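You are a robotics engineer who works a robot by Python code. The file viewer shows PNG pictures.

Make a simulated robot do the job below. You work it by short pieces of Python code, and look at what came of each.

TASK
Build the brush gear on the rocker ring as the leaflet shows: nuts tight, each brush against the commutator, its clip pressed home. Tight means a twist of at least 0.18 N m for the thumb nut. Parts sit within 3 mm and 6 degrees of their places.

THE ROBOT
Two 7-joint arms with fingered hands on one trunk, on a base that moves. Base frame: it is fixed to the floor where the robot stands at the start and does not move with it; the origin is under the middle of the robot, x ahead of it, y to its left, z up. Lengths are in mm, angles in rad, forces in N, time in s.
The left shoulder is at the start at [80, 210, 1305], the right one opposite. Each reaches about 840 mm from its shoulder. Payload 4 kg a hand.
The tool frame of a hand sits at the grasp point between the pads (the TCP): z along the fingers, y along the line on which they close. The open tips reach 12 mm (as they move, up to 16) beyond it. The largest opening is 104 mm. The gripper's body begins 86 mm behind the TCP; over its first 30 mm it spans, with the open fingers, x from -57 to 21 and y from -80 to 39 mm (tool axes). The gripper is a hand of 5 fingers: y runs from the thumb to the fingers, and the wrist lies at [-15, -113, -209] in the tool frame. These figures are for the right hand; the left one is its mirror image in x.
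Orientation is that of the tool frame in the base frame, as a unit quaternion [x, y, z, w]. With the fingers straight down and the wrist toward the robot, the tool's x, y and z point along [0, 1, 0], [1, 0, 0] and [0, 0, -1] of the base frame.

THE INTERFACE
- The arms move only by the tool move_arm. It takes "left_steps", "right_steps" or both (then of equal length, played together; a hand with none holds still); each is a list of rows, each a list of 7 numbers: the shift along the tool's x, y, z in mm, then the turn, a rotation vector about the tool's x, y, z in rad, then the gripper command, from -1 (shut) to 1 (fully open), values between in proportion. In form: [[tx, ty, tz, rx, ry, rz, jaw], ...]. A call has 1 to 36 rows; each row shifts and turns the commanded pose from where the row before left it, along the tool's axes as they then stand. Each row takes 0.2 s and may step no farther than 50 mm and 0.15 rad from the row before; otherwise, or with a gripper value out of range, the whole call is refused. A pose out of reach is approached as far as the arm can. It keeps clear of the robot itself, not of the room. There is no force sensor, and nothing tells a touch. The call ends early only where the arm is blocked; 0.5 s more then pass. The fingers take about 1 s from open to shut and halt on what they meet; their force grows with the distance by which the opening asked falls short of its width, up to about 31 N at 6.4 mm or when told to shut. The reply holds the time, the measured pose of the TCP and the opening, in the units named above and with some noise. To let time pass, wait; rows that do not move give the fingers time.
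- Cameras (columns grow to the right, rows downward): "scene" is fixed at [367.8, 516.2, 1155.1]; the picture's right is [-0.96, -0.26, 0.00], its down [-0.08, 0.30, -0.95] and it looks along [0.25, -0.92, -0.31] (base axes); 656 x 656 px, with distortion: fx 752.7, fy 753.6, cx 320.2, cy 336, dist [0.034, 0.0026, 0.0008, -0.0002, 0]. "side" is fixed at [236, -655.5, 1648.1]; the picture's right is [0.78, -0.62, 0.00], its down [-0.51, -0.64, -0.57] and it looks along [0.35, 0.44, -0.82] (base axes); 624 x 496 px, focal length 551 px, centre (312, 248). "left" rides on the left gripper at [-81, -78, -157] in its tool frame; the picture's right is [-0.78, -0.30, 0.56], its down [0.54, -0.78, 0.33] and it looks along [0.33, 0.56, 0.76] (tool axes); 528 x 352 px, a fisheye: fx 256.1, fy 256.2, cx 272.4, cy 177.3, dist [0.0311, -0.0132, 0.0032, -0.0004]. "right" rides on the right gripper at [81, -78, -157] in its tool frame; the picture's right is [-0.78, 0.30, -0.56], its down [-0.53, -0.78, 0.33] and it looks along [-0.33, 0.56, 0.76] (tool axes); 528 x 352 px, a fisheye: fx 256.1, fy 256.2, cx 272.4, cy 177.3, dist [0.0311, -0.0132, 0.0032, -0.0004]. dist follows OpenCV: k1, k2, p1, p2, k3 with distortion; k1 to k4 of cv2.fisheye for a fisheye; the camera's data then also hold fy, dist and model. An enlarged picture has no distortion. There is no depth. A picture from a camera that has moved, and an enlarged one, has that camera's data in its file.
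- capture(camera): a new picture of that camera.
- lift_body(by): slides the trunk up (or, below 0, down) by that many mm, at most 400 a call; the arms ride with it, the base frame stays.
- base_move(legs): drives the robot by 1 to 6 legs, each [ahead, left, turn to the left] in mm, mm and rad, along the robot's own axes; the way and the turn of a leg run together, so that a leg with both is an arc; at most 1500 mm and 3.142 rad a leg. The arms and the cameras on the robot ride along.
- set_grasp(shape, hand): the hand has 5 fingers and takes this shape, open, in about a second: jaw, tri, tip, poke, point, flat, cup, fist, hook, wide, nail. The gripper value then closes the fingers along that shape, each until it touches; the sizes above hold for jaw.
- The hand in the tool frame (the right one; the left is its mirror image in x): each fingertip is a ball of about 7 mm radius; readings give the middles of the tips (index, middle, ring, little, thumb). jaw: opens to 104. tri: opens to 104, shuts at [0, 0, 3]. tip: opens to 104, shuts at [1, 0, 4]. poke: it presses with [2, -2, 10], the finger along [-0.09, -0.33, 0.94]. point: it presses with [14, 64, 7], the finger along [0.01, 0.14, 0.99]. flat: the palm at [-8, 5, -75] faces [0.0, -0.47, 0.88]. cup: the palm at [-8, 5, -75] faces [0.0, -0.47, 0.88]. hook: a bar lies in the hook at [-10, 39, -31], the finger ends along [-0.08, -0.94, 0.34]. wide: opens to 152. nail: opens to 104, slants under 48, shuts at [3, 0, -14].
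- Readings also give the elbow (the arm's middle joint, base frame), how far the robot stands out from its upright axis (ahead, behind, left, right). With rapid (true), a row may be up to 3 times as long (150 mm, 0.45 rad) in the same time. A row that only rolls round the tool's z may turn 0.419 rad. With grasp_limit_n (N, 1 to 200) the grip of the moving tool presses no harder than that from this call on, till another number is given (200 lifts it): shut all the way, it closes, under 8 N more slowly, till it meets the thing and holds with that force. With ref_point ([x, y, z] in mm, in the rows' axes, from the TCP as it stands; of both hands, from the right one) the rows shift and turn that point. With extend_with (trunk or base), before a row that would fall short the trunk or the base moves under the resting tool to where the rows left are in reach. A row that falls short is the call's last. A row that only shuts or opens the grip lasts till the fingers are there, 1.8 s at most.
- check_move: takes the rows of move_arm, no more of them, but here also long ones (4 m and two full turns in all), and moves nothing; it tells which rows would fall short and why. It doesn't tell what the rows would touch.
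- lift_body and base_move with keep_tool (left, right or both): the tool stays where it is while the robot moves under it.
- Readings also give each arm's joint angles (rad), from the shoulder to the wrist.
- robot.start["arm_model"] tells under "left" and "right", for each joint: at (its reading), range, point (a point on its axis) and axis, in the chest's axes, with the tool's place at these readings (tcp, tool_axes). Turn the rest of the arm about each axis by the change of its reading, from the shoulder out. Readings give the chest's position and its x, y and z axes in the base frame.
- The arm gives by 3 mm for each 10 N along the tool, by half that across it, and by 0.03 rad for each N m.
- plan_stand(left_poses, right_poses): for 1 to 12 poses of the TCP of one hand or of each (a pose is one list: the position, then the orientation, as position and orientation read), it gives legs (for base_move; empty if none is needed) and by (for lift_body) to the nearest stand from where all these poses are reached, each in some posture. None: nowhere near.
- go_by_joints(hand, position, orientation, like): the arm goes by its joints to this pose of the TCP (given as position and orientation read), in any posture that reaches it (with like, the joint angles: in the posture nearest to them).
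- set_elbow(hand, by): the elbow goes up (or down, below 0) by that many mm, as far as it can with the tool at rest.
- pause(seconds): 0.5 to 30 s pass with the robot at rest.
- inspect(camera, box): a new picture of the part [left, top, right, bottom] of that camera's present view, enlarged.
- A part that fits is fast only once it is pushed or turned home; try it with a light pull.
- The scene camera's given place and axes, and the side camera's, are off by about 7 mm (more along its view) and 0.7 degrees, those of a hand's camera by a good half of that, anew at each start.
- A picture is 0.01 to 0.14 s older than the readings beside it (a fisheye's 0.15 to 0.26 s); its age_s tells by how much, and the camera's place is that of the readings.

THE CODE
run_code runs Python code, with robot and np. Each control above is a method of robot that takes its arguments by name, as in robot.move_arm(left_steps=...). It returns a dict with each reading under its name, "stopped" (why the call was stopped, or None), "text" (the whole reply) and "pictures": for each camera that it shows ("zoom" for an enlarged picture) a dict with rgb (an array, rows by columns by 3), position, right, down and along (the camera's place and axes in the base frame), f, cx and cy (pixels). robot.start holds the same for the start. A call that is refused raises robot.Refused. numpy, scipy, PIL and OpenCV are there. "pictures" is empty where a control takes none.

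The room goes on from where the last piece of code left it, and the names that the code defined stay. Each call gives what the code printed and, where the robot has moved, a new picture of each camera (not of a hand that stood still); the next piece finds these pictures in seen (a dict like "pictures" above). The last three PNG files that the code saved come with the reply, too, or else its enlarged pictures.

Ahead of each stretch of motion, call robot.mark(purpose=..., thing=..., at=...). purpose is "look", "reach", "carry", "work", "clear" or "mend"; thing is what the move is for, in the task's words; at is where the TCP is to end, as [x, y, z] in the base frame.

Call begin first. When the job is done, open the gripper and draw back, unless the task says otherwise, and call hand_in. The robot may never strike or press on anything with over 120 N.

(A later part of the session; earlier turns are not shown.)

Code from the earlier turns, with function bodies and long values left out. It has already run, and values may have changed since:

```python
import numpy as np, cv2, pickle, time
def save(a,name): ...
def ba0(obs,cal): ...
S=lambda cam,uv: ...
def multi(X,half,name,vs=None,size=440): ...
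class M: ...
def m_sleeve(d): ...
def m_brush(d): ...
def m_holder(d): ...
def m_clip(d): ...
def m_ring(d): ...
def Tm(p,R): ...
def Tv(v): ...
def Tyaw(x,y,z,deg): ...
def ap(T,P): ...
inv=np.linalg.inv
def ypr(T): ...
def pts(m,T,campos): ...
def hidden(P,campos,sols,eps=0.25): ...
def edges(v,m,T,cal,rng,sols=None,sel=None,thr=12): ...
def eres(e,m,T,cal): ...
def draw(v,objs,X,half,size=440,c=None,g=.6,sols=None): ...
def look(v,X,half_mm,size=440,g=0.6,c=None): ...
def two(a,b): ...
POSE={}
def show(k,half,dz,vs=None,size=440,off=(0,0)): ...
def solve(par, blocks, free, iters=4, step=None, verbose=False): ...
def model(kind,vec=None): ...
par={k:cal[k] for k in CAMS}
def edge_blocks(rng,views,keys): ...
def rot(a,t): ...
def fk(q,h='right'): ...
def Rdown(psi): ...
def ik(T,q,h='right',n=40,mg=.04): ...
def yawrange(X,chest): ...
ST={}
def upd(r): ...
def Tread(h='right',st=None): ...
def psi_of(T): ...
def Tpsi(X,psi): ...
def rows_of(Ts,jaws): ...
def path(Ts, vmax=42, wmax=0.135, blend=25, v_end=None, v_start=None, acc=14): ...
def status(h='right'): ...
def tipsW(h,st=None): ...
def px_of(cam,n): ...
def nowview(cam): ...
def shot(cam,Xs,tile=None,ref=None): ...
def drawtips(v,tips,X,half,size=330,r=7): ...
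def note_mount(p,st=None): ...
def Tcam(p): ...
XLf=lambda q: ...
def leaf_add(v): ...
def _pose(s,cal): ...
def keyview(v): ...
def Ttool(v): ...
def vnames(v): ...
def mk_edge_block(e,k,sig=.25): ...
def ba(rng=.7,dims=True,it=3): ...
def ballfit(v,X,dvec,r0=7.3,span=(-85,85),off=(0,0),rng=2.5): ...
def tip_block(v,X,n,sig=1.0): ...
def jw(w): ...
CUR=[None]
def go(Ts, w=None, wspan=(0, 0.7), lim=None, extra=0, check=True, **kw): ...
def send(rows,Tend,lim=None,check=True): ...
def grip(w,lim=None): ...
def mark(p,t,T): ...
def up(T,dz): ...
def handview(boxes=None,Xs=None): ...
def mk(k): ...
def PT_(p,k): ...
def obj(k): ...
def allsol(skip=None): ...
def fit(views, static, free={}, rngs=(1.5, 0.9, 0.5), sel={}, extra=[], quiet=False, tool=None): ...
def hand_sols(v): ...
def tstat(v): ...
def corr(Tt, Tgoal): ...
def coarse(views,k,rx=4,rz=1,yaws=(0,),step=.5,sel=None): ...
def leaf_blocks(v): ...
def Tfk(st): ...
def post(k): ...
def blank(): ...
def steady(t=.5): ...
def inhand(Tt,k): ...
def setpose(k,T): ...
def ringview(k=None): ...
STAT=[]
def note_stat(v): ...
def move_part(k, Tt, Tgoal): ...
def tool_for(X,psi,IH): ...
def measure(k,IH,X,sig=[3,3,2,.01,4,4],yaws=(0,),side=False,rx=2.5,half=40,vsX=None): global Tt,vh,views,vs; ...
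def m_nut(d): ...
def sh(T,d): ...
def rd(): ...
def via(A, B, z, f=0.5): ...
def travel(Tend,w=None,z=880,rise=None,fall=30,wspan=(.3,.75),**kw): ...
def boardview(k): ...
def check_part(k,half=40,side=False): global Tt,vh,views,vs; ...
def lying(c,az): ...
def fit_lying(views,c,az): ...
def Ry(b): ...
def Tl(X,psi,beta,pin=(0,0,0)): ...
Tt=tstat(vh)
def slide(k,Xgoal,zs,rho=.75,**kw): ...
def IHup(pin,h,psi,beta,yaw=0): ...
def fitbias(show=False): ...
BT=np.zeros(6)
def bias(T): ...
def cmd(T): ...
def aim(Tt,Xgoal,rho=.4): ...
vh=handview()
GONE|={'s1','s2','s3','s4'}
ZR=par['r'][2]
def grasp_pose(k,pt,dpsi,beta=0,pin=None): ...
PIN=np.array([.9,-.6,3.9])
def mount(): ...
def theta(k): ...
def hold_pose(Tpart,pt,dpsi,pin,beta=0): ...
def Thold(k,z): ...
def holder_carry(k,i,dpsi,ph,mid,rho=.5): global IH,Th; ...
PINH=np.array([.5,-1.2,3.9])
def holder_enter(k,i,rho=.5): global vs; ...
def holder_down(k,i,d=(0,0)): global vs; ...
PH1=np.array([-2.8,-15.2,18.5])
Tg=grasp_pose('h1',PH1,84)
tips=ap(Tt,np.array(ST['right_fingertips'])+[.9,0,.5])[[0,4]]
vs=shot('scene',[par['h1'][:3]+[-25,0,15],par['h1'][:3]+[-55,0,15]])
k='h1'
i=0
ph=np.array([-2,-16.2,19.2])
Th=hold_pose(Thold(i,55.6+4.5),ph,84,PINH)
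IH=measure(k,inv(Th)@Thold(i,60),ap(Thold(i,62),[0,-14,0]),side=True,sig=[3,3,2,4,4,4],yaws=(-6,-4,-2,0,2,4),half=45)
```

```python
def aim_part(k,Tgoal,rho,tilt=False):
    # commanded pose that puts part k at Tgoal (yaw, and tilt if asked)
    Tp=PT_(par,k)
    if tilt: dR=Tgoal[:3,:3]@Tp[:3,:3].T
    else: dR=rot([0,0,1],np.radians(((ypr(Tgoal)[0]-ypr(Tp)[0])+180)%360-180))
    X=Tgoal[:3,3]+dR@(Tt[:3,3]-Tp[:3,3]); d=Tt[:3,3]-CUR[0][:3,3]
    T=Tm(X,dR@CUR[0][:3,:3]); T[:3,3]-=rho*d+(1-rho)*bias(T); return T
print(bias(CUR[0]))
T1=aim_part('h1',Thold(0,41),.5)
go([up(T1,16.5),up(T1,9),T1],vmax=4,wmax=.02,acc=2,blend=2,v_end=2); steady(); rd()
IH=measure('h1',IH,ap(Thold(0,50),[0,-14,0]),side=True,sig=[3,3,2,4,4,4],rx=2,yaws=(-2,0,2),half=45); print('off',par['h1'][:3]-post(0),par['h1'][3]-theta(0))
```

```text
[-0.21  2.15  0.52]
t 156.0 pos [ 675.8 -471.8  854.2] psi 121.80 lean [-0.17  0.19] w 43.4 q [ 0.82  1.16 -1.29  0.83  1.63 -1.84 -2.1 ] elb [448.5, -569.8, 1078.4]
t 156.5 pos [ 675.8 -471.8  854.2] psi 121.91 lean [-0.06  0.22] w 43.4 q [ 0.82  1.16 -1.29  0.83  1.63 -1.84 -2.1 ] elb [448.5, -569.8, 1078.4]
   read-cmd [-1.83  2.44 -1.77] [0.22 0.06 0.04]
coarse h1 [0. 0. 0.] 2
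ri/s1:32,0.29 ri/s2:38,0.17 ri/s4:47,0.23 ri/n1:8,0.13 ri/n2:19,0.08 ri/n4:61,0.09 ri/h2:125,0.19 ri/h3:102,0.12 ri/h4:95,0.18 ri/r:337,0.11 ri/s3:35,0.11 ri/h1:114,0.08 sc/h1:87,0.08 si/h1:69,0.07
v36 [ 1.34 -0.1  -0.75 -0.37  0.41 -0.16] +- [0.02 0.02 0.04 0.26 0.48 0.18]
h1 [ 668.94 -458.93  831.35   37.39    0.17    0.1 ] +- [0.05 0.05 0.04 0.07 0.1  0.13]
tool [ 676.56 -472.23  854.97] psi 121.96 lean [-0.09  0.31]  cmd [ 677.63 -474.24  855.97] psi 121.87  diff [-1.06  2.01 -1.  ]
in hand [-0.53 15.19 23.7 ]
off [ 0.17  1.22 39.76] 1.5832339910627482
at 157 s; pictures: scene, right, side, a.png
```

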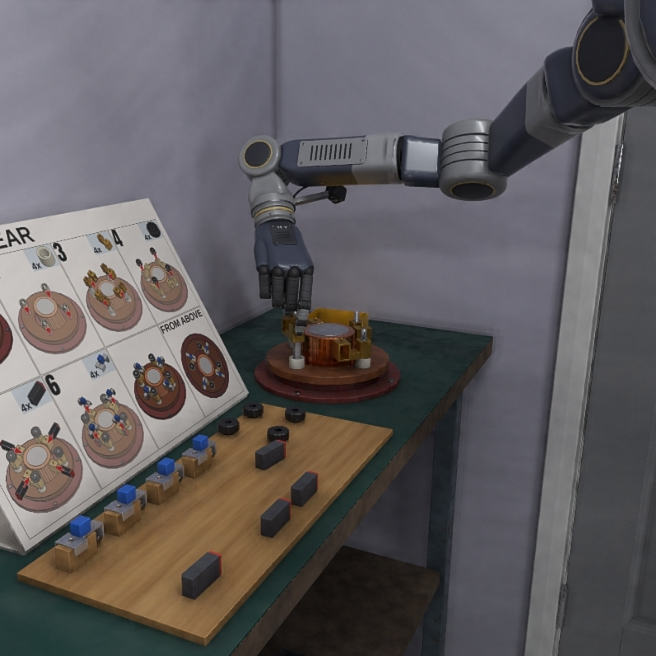

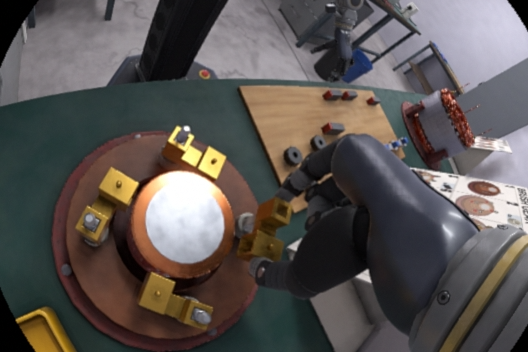

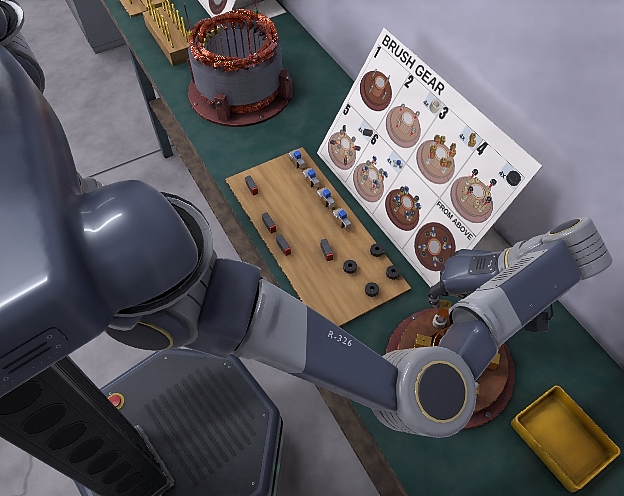

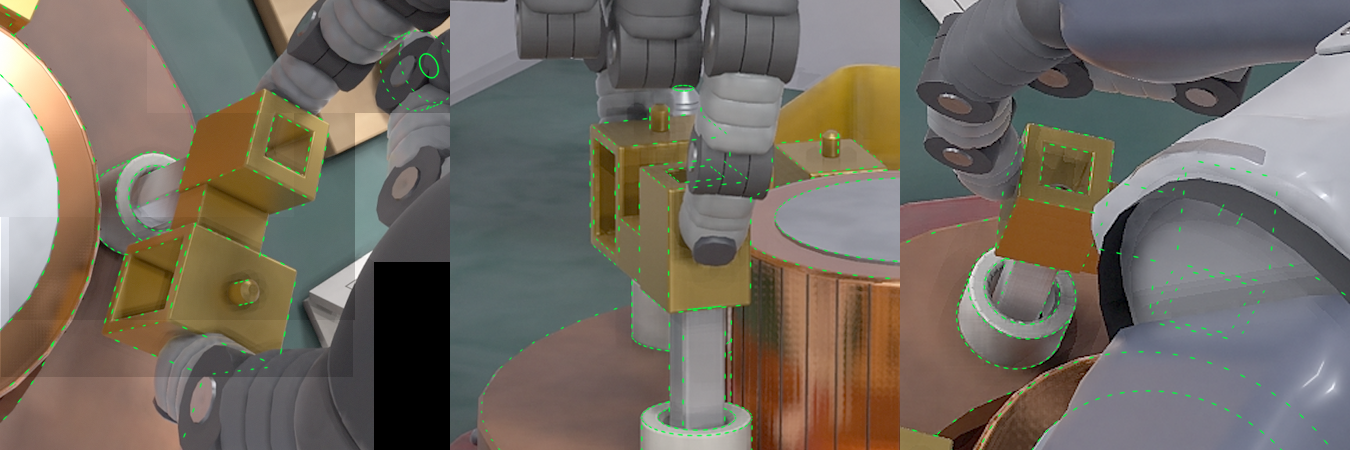

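```python
T1=aim_part('h1',Tyaw(*(post(0)+[-.1,-.2,34]),theta(0)+.8),.4)
go([up(T1,5.5),T1],vmax=2,wmax=.02,acc=2,blend=0,v_start=1,v_end=1.3); rd()
k='h1';i=0
X=ap(Thold(i,45),[0,-14,0]); vs=shot('scene',[X]); vd=shot('side',[X]); par[k][:]=[*(post(i)+[0,0,35]),theta(i),0,0]
coarse([vs],k,0,4.5); fit([vs,vd],[],{k:[.4,.4,3,2,3,3]},rngs=(1,.6)); print('z',par[k][2]-ZR)
save(np.hstack([draw(v,[obj(j) for j in POSE],X,40,500) for v in(vs,vd)]),'a.png')
```

```text
t 157.7 pos [ 674.3 -474.   848.1] psi 121.10 lean [-0.2  0.3] w 43.4 q [ 0.83  1.15 -1.29  0.83  1.62 -1.83 -2.11] elb [444.1, -569.1, 1075.9]
   read-cmd [-2.37  1.86 -1.19] [0.3  0.2  0.02]
coarse h1 [ 0.   0.  -0.5] 0
sc/h1:108,0.10 si/h1:75,0.08
h1 [ 668.53 -460.2   825.79   36.47    0.11   -1.69] +- [0.06 0.06 0.05 0.11 0.12 0.19]
z 34.19761476478493
at 158 s; pictures: scene, right, side, a.png
```

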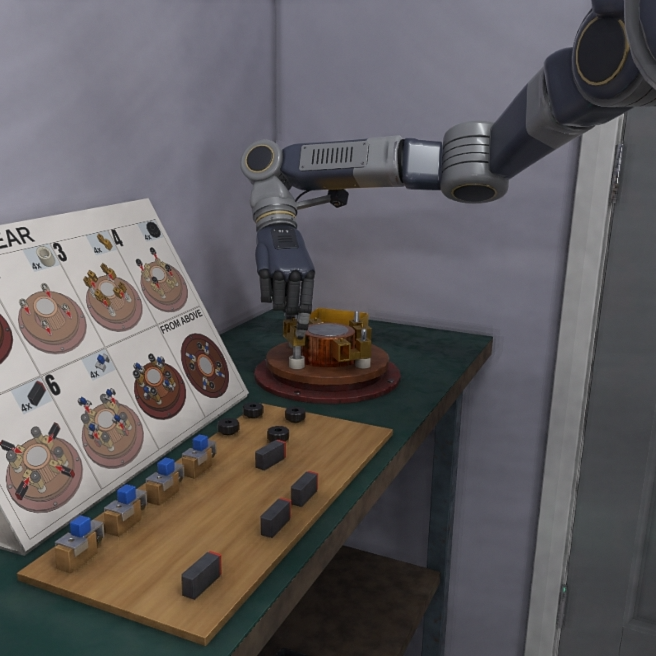

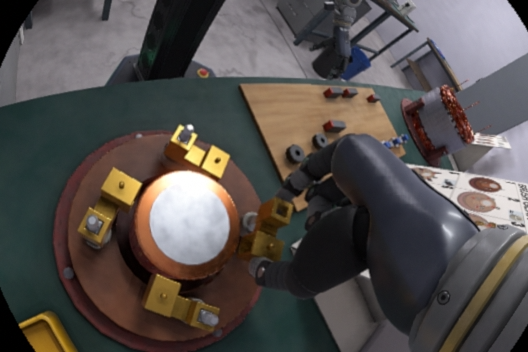

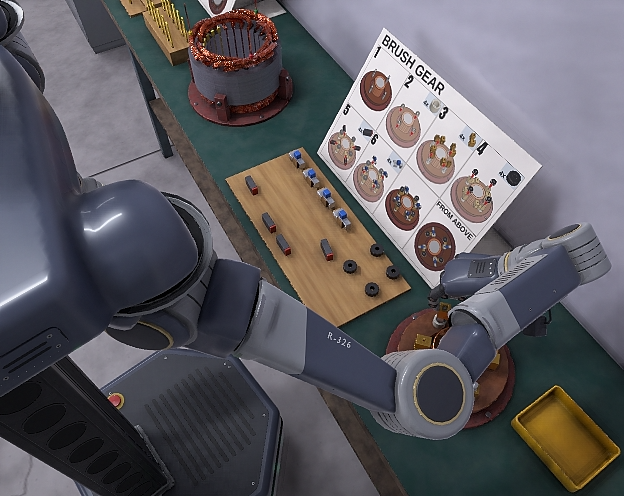

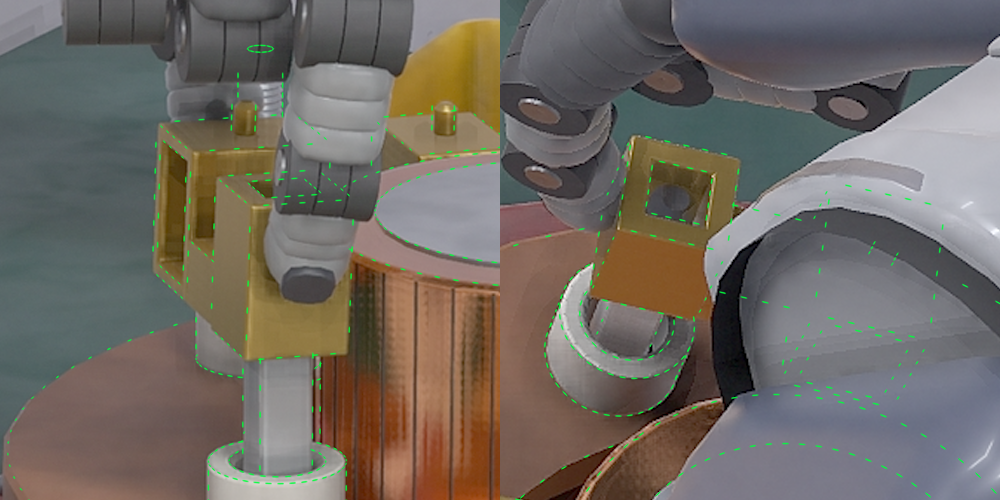

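```python
holder_down('h1',0,(.5,.1))
```

```text
t 159.0 pos [ 675.8 -474.1  829.1] psi 121.10 lean [-0.23  0.41] w 43.7 q [ 0.81  1.12 -1.29  0.77  1.6  -1.81 -2.15] elb [449.3, -564.6, 1069.5]
   read-cmd [-1.37  1.66 -0.19] [0.41 0.23 0.02]
at 159 s; pictures: scene, right, side, a.png
```

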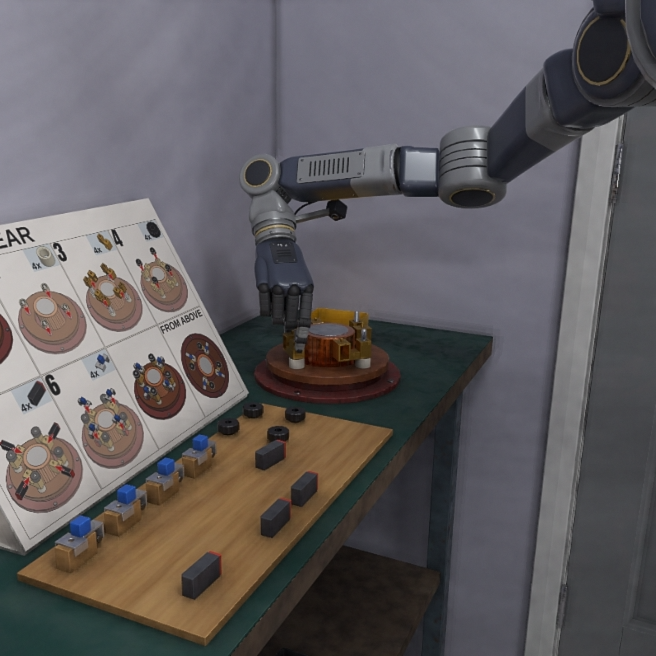

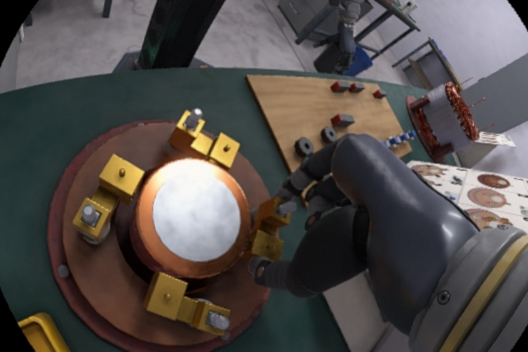

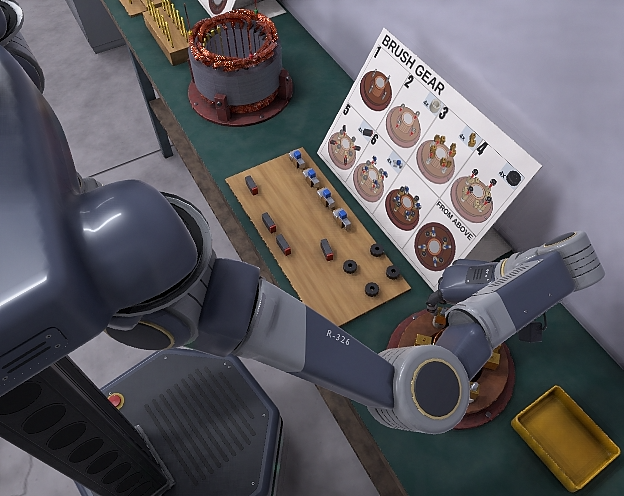

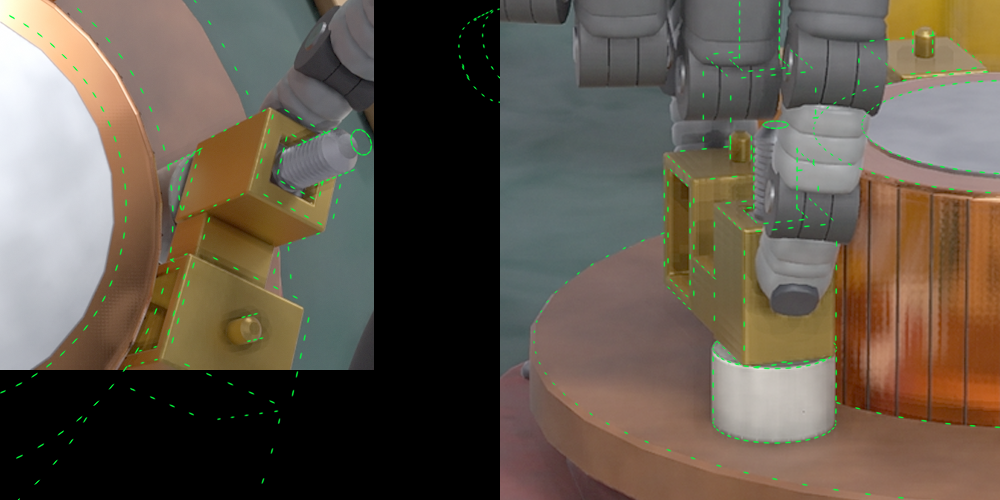

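```python
mark('clear','brush holder',up(CUR[0],50))
grip(59); fitbias()
PN=np.array([0,0,10.])
Tg=Tl(ap(PT_(par,'n4'),PN),110,0,PIN)
mark('reach','thumb nut',Tg)
r=go([up(CUR[0],55),Tl([645,-385,872],114,0),cmd(up(Tg,55)),cmd(up(Tg,26))],w=38,wspan=(.4,.8),blend=30); steady()
# seated holders, measured while the hand is away
HK={0:'h1',1:'h4',2:'h2',3:'h3'}
vs_=shot('scene',[post(i)+[0,0,25] for i in range(4)])
check_part('n4',half=40); print(ST['right_fingertips'])
```

```text
t 160.5 pos [ 676.4 -475.4  828.8] psi 121.10 lean [-0.2  0.3] w 59.9 q [ 0.81  1.12 -1.29  0.77  1.6  -1.8  -2.15] elb [446.0, -564.3, 1068.4]
tips [[-0.2, 36.4, 4.1], [-7.7, -4.1, -47.9], [-25.5, -6.3, -56.4], [-35.6, -8.5, -63.1], [0.0, -38.0, 3.1]]
t 162.8 pos [ 628.5 -329.5  807.1] psi 109.81 lean [-0.25  0.07] w 39.3 q [ 0.9   0.88 -1.38  1.31  1.51 -1.55 -1.58] elb [402.9, -549.5, 1010.9]
t 163.3 pos [ 628.6 -329.5  807.3] psi 109.81 lean [-0.27  0.19] w 39.0 q [ 0.9   0.88 -1.38  1.31  1.51 -1.55 -1.58] elb [402.9, -549.5, 1010.9]
ri/s2:22,0.23 ri/s4:26,0.11 ri/n3:18,0.15 ri/h1:50,0.08 ri/h4:113,0.14 ri/b1:9,0.39 ri/b2:56,0.19 ri/b3:63,0.18 ri/r:109,0.08 ri/n4:77,0.09 sc/n4:82,0.07
v38 [-0.85  0.8  -0.36 -0.13  1.66 -1.05] +- [0.02 0.03 0.05 0.34 0.81 0.15]
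n4 [ 630.49 -331.34  767.77   -0.  ] +- [0.03 0.05 0.04 0.01]
tool [ 629.  -329.1  808.1] psi 109.88 lean [-0.34  0.14]  cmd [ 631.93 -332.14  807.21] psi 110.00  diff [-2.93  3.04  0.89]
   read-cmd [-3.33  2.64  0.09] [ 0.19  0.27 -0.19]
moved [-0.07  0.04 -0.01 -0.  ]
[[0.5, 26.6, 3.9], [-8.3, -4.2, -46.3], [-25.2, -7.3, -54.9], [-37.1, -7.9, -60.8], [0.3, -26.9, 1.7]]
at 163 s; pictures: scene, right, side, a.png
```

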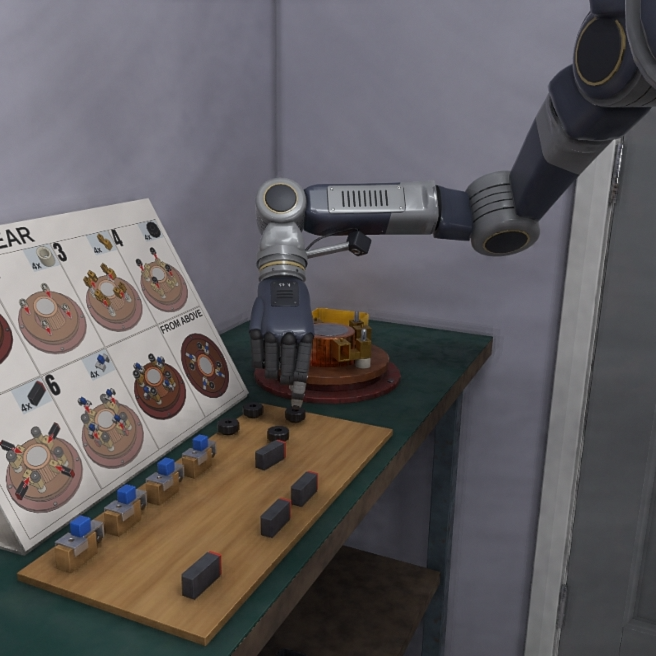

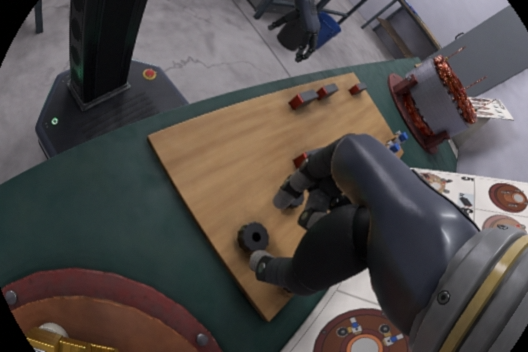

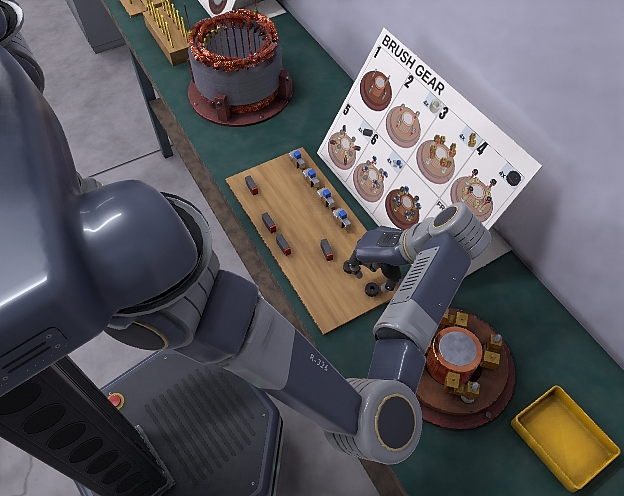

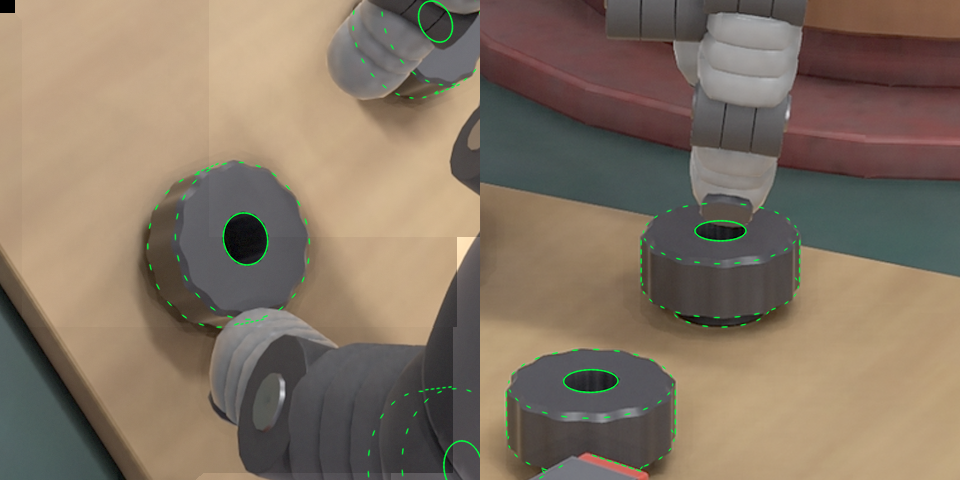

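```python
fitbias(True)
GONE.add('n4')
go([aim(Tt,Tg[:3,3]-[0,0,.5],.25)],vmax=12,acc=5); rd()
grip(0,12); assert 17<ST['right_width']<27
PINN=np.array([.7,-1.2,3.9])
Th=Tl(post(1)+[0,0,55.6+4+10],110,0,PINN)
mark('carry','thumb nut',up(Th,-7))
go([up(CUR[0],75),Tl([600,-420,895],110,0),cmd(up(Th,22)),cmd(Th)],vmax=36,blend=30); steady(); rd()
par['n4']=np.zeros(6)
IH=measure('n4',IHup(PINN,10,110,0),post(1)+[0,0,58],side=True,sig=[3,3,2,.01,4,4],half=35); print('off',par['n4'][:3]-post(1))
```

```text
bias [-1.4   1.39  0.15 -0.5   0.28 -0.34]
18.8 [ 669.37 -457.36  866.39] 15 [-0.61  0.62 -2.32] read-true [0.35 0.66 0.74] rot [ 0.12  0.03 -0.05]
20.7 [ 671.27 -460.35  849.3 ] 4 [-0.01 -1.65 -1.15] read-true [0.33 0.48 0.46] rot [-0.09  0.21  0.3 ]
22.0 [ 671.12 -458.05  846.3 ] 4 [ 0.31 -0.65 -0.8 ] read-true [-1.63  0.78  0.21] rot [-0.07  0.22  0.31]
30.1 [ 591.23 -324.88  805.77] 94 [1.65 0.25 1.38] read-true [-1.26 -0.37  0.85] rot [0.07 0.08 0.27]
43.3 [ 649.07 -386.9   801.36] -7 [ 0.13 -1.08 -0.49] read-true [ 0.55  0.29 -0.5 ] rot [-0.23  0.07  0.13]
51.2 [ 610.24 -585.34  862.32] -40 [-0.65 -0.06 -1.17] read-true [0.58 0.63 1.56] rot [ 0.1   0.13 -0.22]
61.7 [610.53 -50.52 806.91] 75 [-0.04  0.21  1.12] read-true [-2.07  0.68  0.35] rot [ 0.11  0.12 -0.02]
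69.3 [ 582.03 -490.5   865.24] 72 [ 1.3   0.25 -0.87] read-true [-1.13 -0.14  0.51] rot [ 0.03 -0.13  0.26]
78.2 [665.74 -25.19 810.92] 38 [-1.89  0.61  0.92] read-true [-0.5   1.55  1.44] rot [ 0.04  0.2  -0.02]
86.1 [ 702.2  -550.58  865.25] 40 [0.15 0.27 0.67] read-true [-1.31 -0.75  0.56] rot [-0.11  0.13 -0.21]
94.5 [ 579.27 -223.51  815.97] 96 [ 2.2  -0.62  2.36] read-true [-0.53  0.31 -0.62] rot [ 0.03  0.18 -0.16]
101.4 [ 595.95 -484.12  871.6 ] 36 [-1.11  1.58  0.37] read-true [-0.16 -0.51 -0.87] rot [-0.08 -0.14  0.06]
102.9 [ 595.01 -484.76  853.88] 36 [0.07 1.46 0.05] read-true [-1.39 -0.75 -0.12] rot [-0.04 -0.11  0.07]
110.5 [ 627.68 -163.65  817.18] -9 [-0.2   0.39  1.15] read-true [ 0.23 -0.69  0.78] rot [ 0.02  0.25 -0.22]
117.6 [ 687.77 -558.4   873.37] 36 [ 0.47 -1.57 -1.9 ] read-true [ 0.94  0.61 -0.86] rot [-0.21  0.02 -0.09]
127.4 [ 622.04 -118.22  817.25] 0 [1.97 2.54 2.17] read-true [ 0.42  1.09 -0.31] rot [0.2  0.24 0.23]
135.1 [ 605.04 -569.33  873.43] -54 [-0.27  0.84 -1.1 ] read-true [-0.13 -1.19 -1.82] rot [0.02 0.26 0.32]
145.0 [658.33  20.2  810.69] -15 [-0.61 -2.09  1.21] read-true [ 0.25 -0.65  0.01] rot [-0.03  0.23 -0.1 ]
153.6 [ 676.68 -475.32  874.27] 120 [-1.01 -2.63 -0.5 ] read-true [-0.55 -0.33 -0.55] rot [ 0.13  0.31 -0.2 ]
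156.5 [ 677.63 -474.24  855.97] 122 [ 0.06  0.12 -1.49] read-true [-0.76  0.43 -0.77] rot [0.31 0.09 0.08]
163.3 [ 631.93 -332.14  807.21] 110 [-1.9   1.21  0.39] read-true [-0.4 -0.4 -0.8] rot [ 0.14  0.34 -0.12]
t 164.3 pos [ 631.7 -330.2  780.7] psi 109.81 lean [-0.38  0.17] w 39.0 q [ 0.88  0.85 -1.38  1.23  1.48 -1.52 -1.64] elb [403.7, -539.2, 1002.3]
   read-cmd [-1.01  2.44  0.11] [ 0.17  0.38 -0.19]
t 165.6 pos [ 631.7 -330.1  781. ] psi 109.81 lean [-0.27  0.19] w 24.4 q [ 0.88  0.85 -1.38  1.23  1.48 -1.52 -1.64] elb [403.7, -539.2, 1002.3]
tips [[1.0, 16.4, 4.4], [-9.5, -3.0, -49.5], [-25.2, -6.8, -57.4], [-35.5, -7.8, -64.5], [0.1, -19.1, 2.5]]
t 168.0 pos [ 579.  -491.8  864.3] psi 109.92 lean [-0.27  0.19] w 23.3 q [ 1.29  1.09 -1.45  1.34  1.7  -1.77 -1.84] elb [334.1, -615.4, 1062.4]
t 168.5 pos [ 579.  -491.7  864.6] psi 109.92 lean [-0.25  0.07] w 23.3 q [ 1.29  1.09 -1.45  1.34  1.7  -1.77 -1.83] elb [334.1, -615.4, 1062.4]
   read-cmd [-1.46  0.19  0.  ] [ 0.07  0.25 -0.08]
coarse n4 [-2.5  0.   0.5] 0
ri/s1:15,0.32 ri/s2:42,0.21 ri/h1:41,0.13 ri/h2:122,0.09 ri/h3:31,0.18 ri/h4:46,0.11 ri/r:194,0.06 ri/s3:23,0.13 ri/n4:74,0.09 sc/n4:29,0.06 si/n4:77,0.11
v39 [-0.35 -1.01 -0.14 -2.3   0.8  -0.03] +- [0.03 0.04 0.07 0.69 0.5  0.36]
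n4 [ 574.96 -492.21  851.05   -0.02    1.36   -0.18] +- [0.07 0.13 0.06 0.01 0.52 0.35]
tool [ 577.75 -491.3   864.91] psi 109.94 lean [-0.27  0.06]  cmd [ 580.46 -491.89  864.6 ] psi 110.00  diff [-2.71  0.59  0.31]
in hand [ 2.88  0.06 13.87]
off [-4.23 -0.78 59.46]
at 169 s; pictures: scene, right, side, a.png
```

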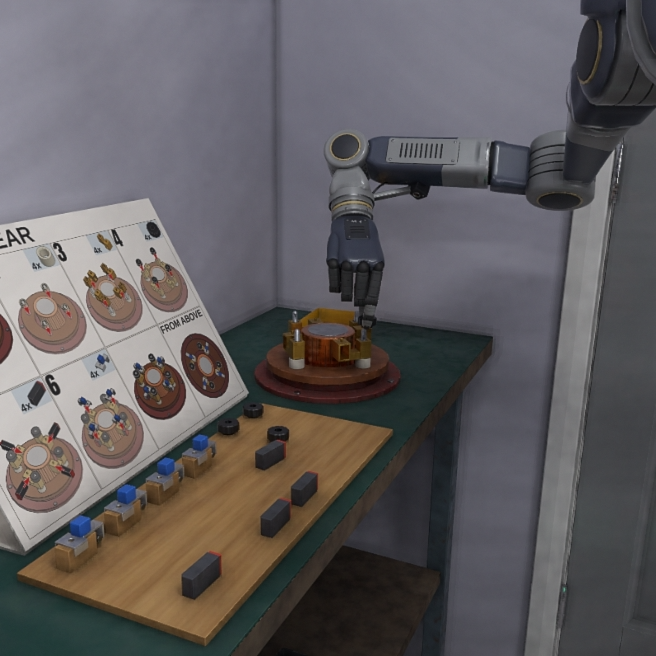

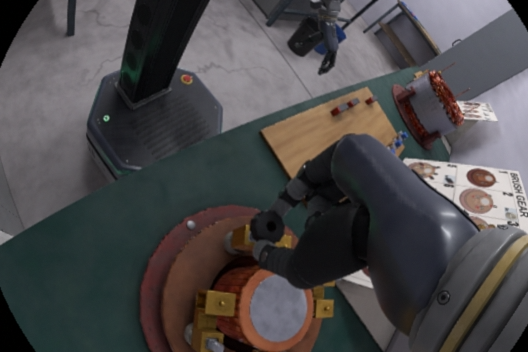

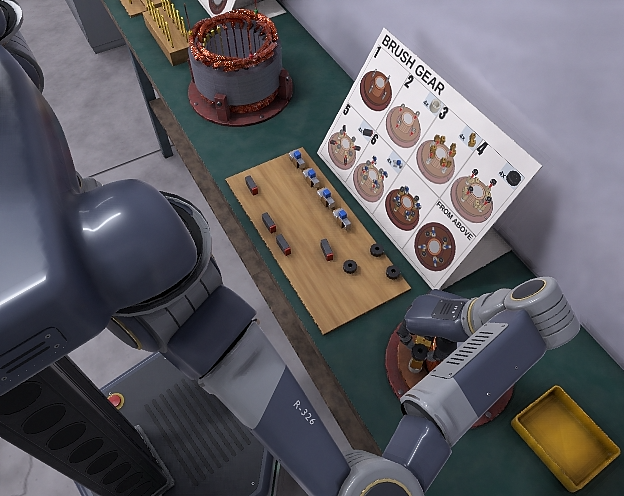

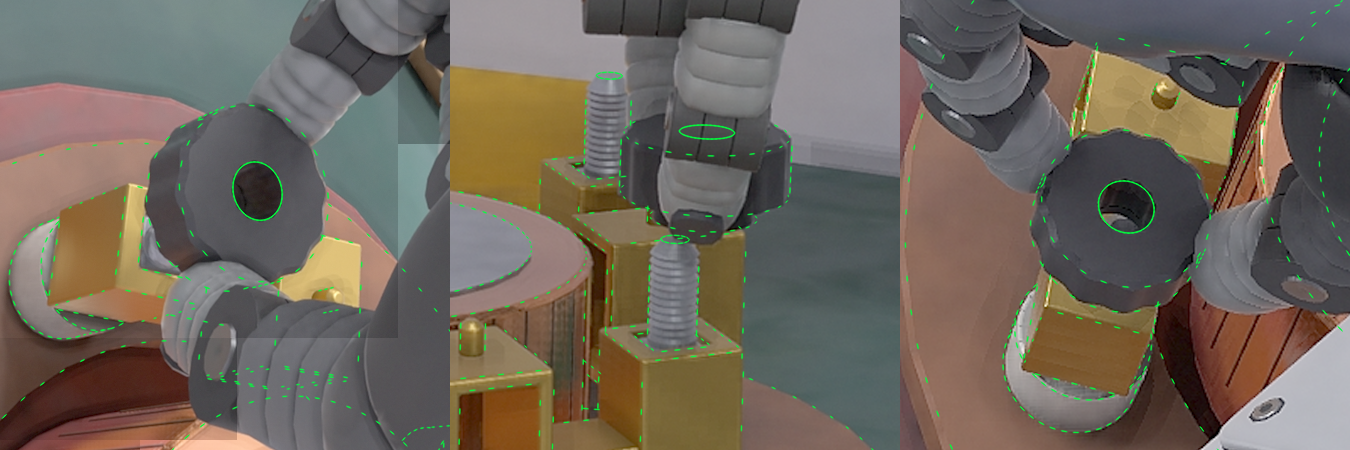

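```python
def fitbias(show=False):
    F=lambda c:np.hstack([np.eye(3),c[:3,:3],np.eye(3)*(1. if c[1,3]<-420 else 0.)])
    A=np.vstack([F(c) for c,t,_,_ in STAT]+[np.hstack([np.zeros((6,3)),np.eye(6)*.8])]); y=np.concatenate([(t[:3,3]-c[:3,3]) for c,t,_,_ in STAT]+[np.zeros(6)])
    x=np.linalg.lstsq(A,y,rcond=None)[0]; BT[:]=x; print('bias',x,'rms',np.sqrt(((y-A@x)[:-6].reshape(-1,3)**2).mean(0)))
BT=np.zeros(9)
def bias(T): return BT[:3]+T[:3,:3]@BT[3:6]+BT[6:]*(1. if T[1,3]<-420 else 0.)
fitbias()
slide('n4',post(1),[57.5,52],rho=.3,vmax=2.5,acc=2,blend=1.5,v_start=1.5,v_end=1); steady(); rd()
IH=measure('n4',IH,post(1)+[0,0,55],side=True,sig=[3,3,2,.01,4,4],half=35); print('off',par['n4'][:3]-post(1))
```

```text
bias [-1.19  1.41  1.34 -0.27  0.31 -0.16 -0.35 -0.34 -1.75] rms [1.11 1.21 0.83]
t 169.6 pos [ 582.6 -490.4  857.4] psi 109.92 lean [-0.25  0.07] w 23.3 q [ 1.27  1.08 -1.45  1.31  1.69 -1.76 -1.84] elb [335.0, -613.8, 1062.4]
t 170.1 pos [ 582.5 -490.5  857.5] psi 109.92 lean [-0.25  0.07] w 23.3 q [ 1.27  1.08 -1.45  1.32  1.69 -1.76 -1.84] elb [335.5, -615.3, 1064.2]
   read-cmd [-1.27  1.22 -0.02] [ 0.07  0.25 -0.08]
coarse n4 [0.5 0.  0.5] 0
ri/s1:15,0.35 ri/s2:43,0.25 ri/h1:40,0.10 ri/h2:122,0.09 ri/h3:26,0.20 ri/h4:51,0.12 ri/r:190,0.05 ri/s3:23,0.09 ri/n4:80,0.05 sc/n4:29,0.22 si/n4:78,0.14
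v40 [ 0.79 -0.09  1.48 -1.4  -0.55  0.47] +- [0.03 0.04 0.06 0.71 0.5  0.36]
n4 [ 579.93 -491.27  844.6     0.01    0.91   -0.37] +- [0.08 0.12 0.07 0.01 0.5  0.38]
tool [ 582.22 -490.31  858.22] psi 109.94 lean [-0.24  0.07]  cmd [ 583.77 -491.72  857.52] psi 110.00  diff [-1.55  1.4   0.7 ]
in hand [ 2.43 -0.15 13.63]
off [ 0.74  0.16 53.01]
at 170 s; pictures: scene, right, side, a.png
```

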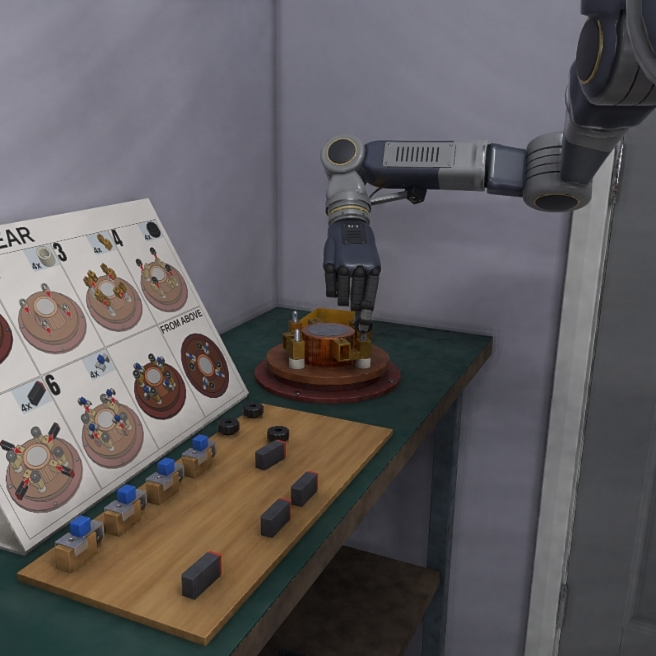

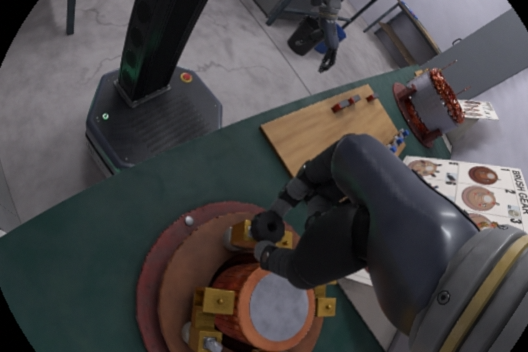

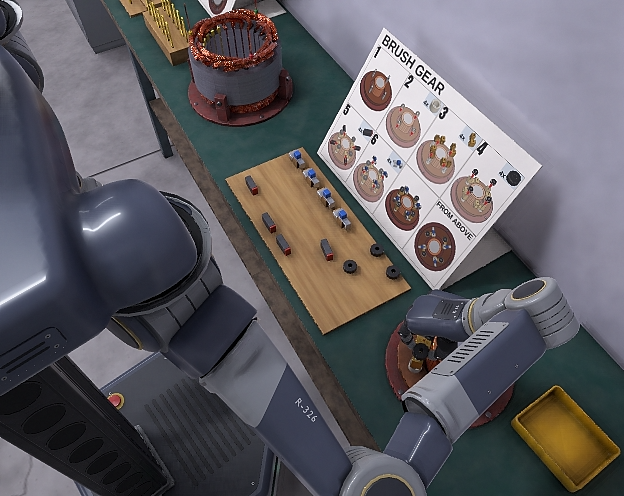

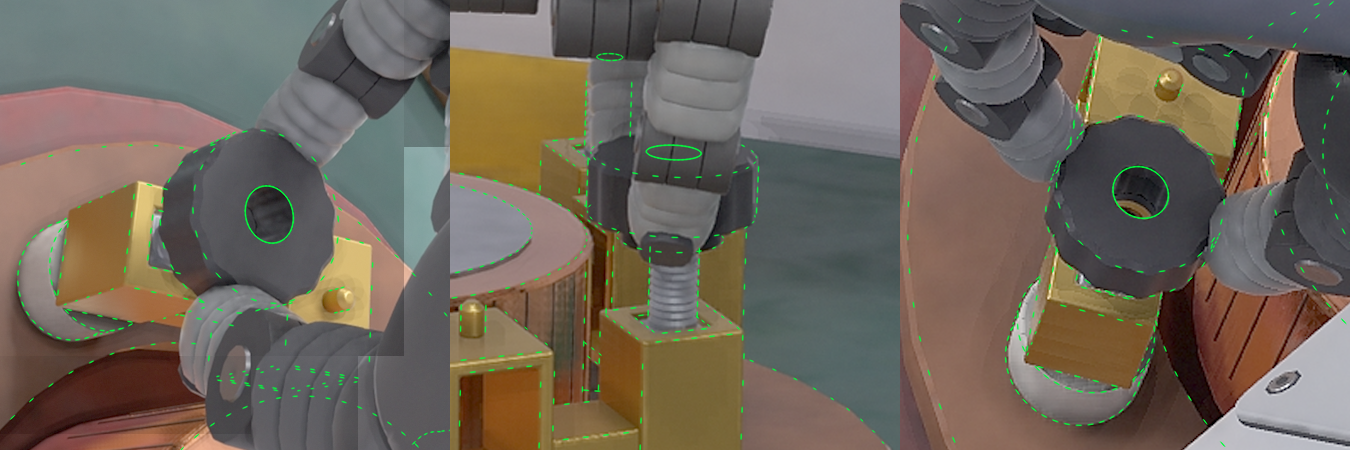

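```python
go([sh(CUR[0],[-.6,0,-3])],vmax=1.2,acc=2,v_start=1,v_end=1); steady(); rd()
IH=measure('n4',IH,post(1)+[0,0,55],side=True,sig=[3,3,2,.01,4,4],half=35); print('off',par['n4'][:3]-post(1))
```

```text
t 171.0 pos [ 580.7 -490.3  854.7] psi 109.92 lean [-0.25  0.07] w 23.4 q [ 1.27  1.07 -1.45  1.31  1.68 -1.75 -1.85] elb [335.0, -613.8, 1061.4]
t 171.5 pos [ 580.6 -490.2  854.7] psi 109.92 lean [-0.25  0.07] w 23.4 q [ 1.28  1.07 -1.45  1.31  1.68 -1.75 -1.85] elb [335.0, -613.8, 1061.4]
   read-cmd [-2.57  1.52  0.18] [ 0.07  0.25 -0.08]
coarse n4 [-0.5  0.   0. ] 0
ri/s1:13,0.39 ri/s2:44,0.23 ri/h1:39,0.07 ri/h2:121,0.10 ri/h3:10,0.14 ri/h4:46,0.12 ri/r:183,0.06 ri/s3:23,0.12 ri/n4:77,0.08 sc/n4:31,0.08 si/n4:79,0.14
v41 [-0.06  0.41  1.48 -0.15  0.27 -0.72] +- [0.03 0.04 0.06 0.72 0.52 0.37]
n4 [ 579.05 -491.43  841.22    0.07    0.68   -0.58] +- [0.07 0.11 0.06 0.01 0.45 0.32]
tool [ 581.47 -490.53  855.02] psi 109.98 lean [-0.26  0.07]  cmd [ 583.17 -491.72  854.52] psi 110.00  diff [-1.71  1.19  0.49]
in hand [ 2.52 -0.06 13.81]
off [-0.13  0.   49.63]
at 171 s; pictures: scene, right, side, a.png
```

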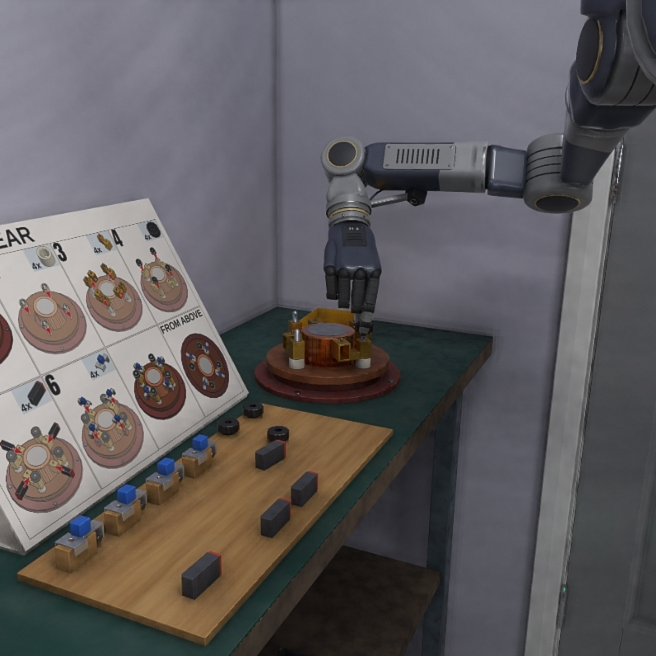

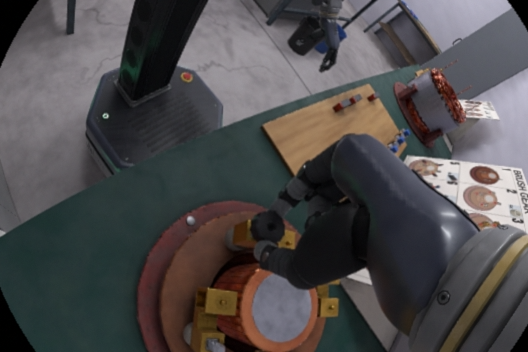

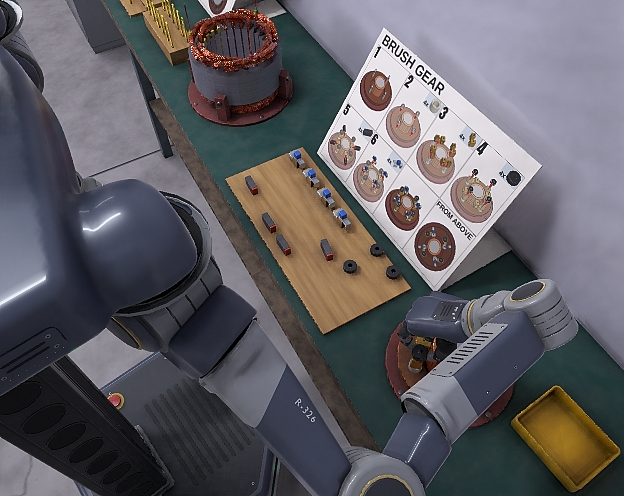

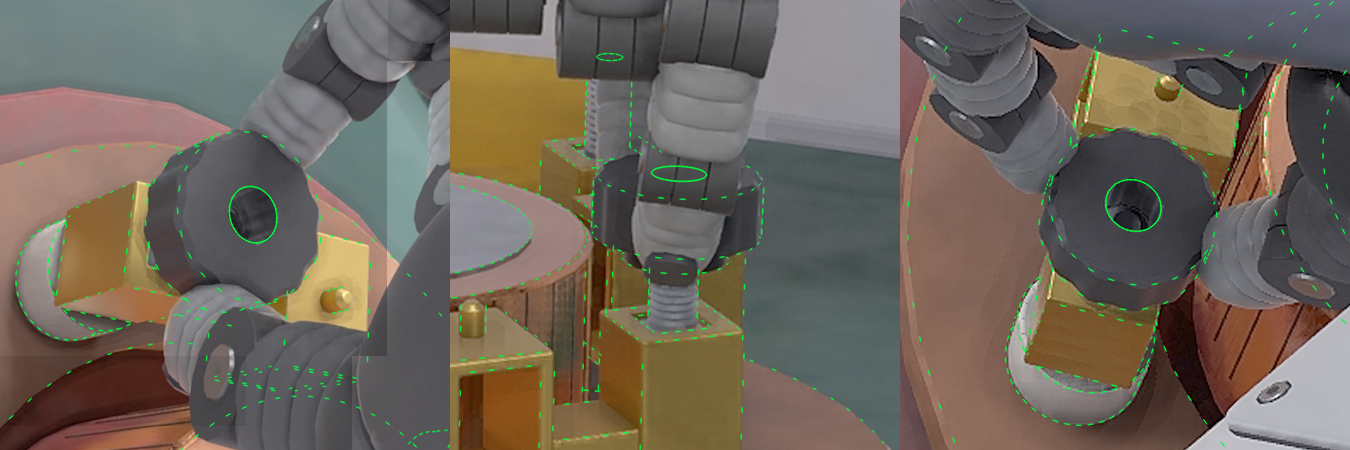

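```python
go([sh(CUR[0],[0,0,-4])],vmax=1.2,acc=2,v_start=1,v_end=1); steady(); rd()
IH=measure('n4',IH,post(1)+[0,0,50],side=True,sig=[3,3,2,.01,4,4],half=35); print('off',par['n4'][:3]-post(1))
```

```text
t 172.6 pos [ 580.3 -490.5  850.1] psi 109.92 lean [-0.25  0.07] w 23.4 q [ 1.27  1.07 -1.46  1.31  1.67 -1.75 -1.86] elb [335.2, -615.5, 1059.7]
t 173.1 pos [ 580.2 -490.5  850.2] psi 109.92 lean [-0.25  0.07] w 23.3 q [ 1.28  1.07 -1.46  1.31  1.67 -1.75 -1.86] elb [335.2, -615.5, 1059.7]
   read-cmd [-2.97  1.22 -0.32] [ 0.07  0.25 -0.08]
coarse n4 [0. 0. 0.] 0
ri/s1:14,0.30 ri/s2:44,0.23 ri/h1:39,0.07 ri/h2:80,0.12 ri/h3:13,0.26 ri/h4:39,0.15 ri/r:154,0.04 ri/s3:24,0.13 ri/n4:76,0.11 sc/n4:32,0.06 si/n4:78,0.10
v42 [-0.39 -0.73  0.78 -0.6  -0.14 -0.43] +- [0.03 0.04 0.07 0.81 0.57 0.42]
n4 [ 578.94 -491.    836.99    0.04    0.69   -1.09] +- [0.08 0.11 0.06 0.01 0.48 0.35]
tool [ 581.23 -490.03  850.93] psi 109.93 lean [-0.24  0.11]  cmd [ 583.17 -491.72  850.52] psi 110.00  diff [-1.94  1.68  0.41]
in hand [ 2.44 -0.18 13.95]
off [-0.25  0.43 45.4 ]
at 173 s; pictures: scene, right, side, a.png
```

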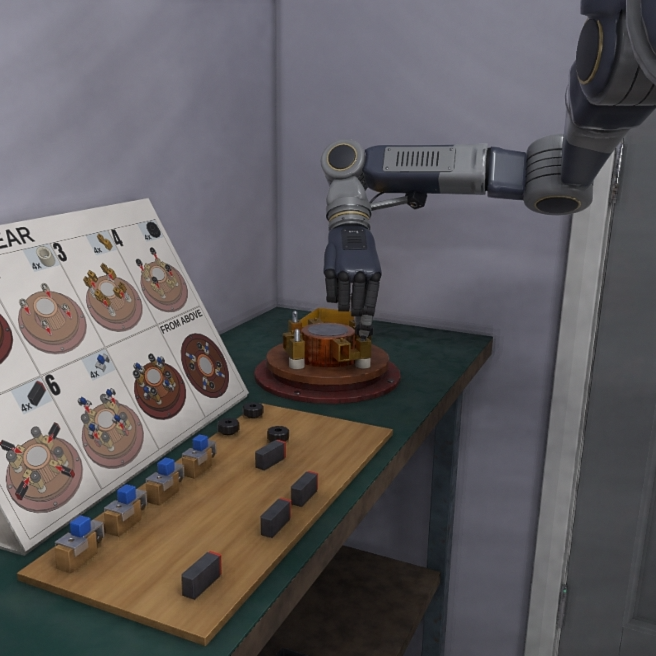

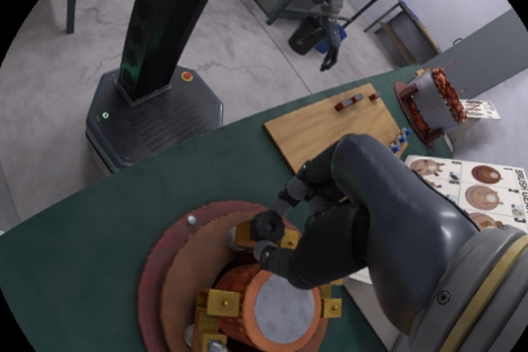

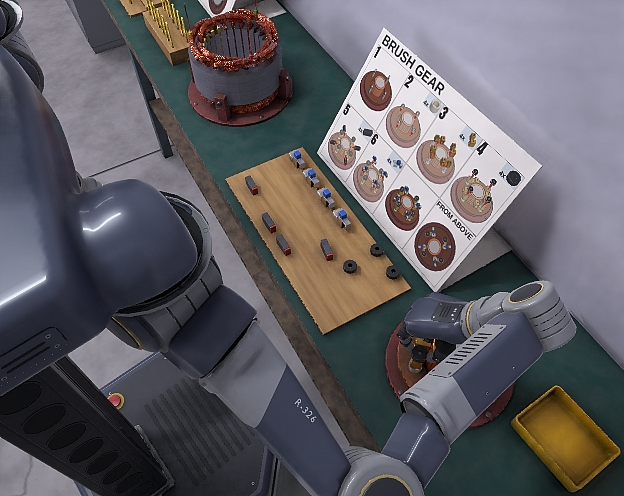

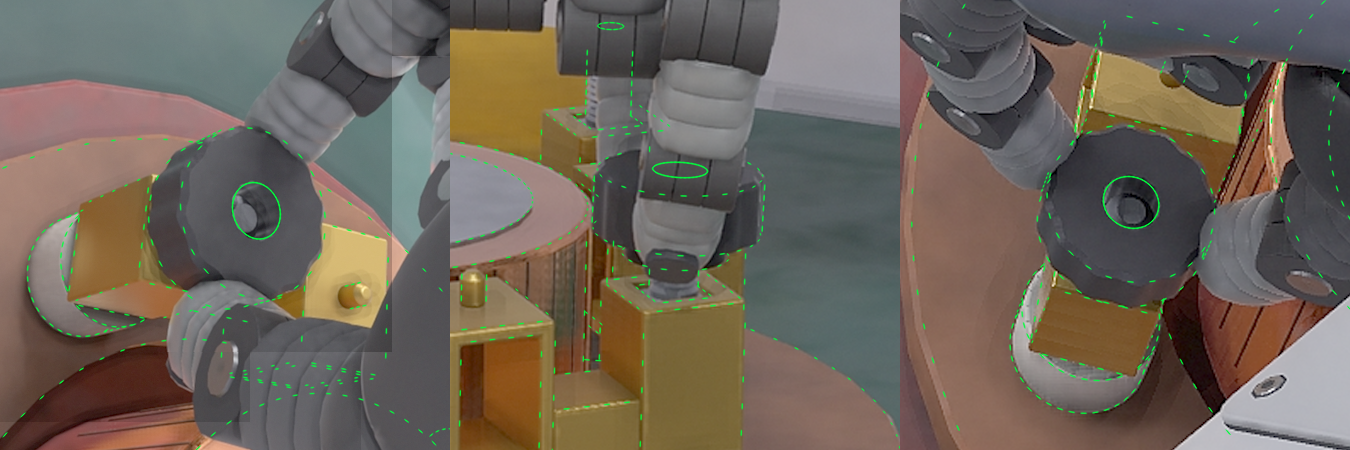

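```python
go([sh(CUR[0],[.15,-.3,-4])],vmax=1.2,acc=2,v_start=1,v_end=1); steady(); rd()
IH=measure('n4',IH,post(1)+[0,0,48],side=True,sig=[3,3,2,.01,4,4],half=35); print('off',par['n4'][:3]-post(1))
```

```text
t 174.0 pos [ 581.6 -492.   849.6] psi 109.92 lean [-0.25  0.07] w 23.5 q [ 1.27  1.06 -1.46  1.3   1.67 -1.75 -1.86] elb [334.1, -614.1, 1059.0]
t 174.5 pos [ 581.6 -492.1  849.6] psi 109.92 lean [-0.25  0.07] w 23.5 q [ 1.27  1.06 -1.46  1.3   1.67 -1.75 -1.86] elb [334.1, -614.1, 1059.0]
   read-cmd [-1.72 -0.08  3.08] [ 0.07  0.25 -0.08]
coarse n4 [0.  0.5 0.5] 0
ri/s1:10,0.39 ri/s2:44,0.19 ri/h1:38,0.10 ri/h2:111,0.10 ri/h3:5,0.09 ri/h4:39,0.14 ri/r:182,0.06 ri/s3:23,0.14 ri/n4:73,0.12 sc/n4:25,0.09 si/n4:78,0.12
v43 [ 0.5   0.81  0.74  0.41 -0.47 -0.23] +- [0.03 0.04 0.06 0.76 0.55 0.39]
n4 [ 579.13 -491.47  836.06    0.09   -0.14   -0.46] +- [0.08 0.13 0.07 0.01 0.54 0.35]
tool [ 581.63 -490.76  849.21] psi 109.98 lean [-0.19  0.16]  cmd [ 583.32 -492.02  846.52] psi 110.00  diff [-1.69  1.25  2.69]
in hand [ 2.57  0.14 13.16]
off [-0.06 -0.04 44.47]
at 175 s; pictures: scene, side, a.png
```

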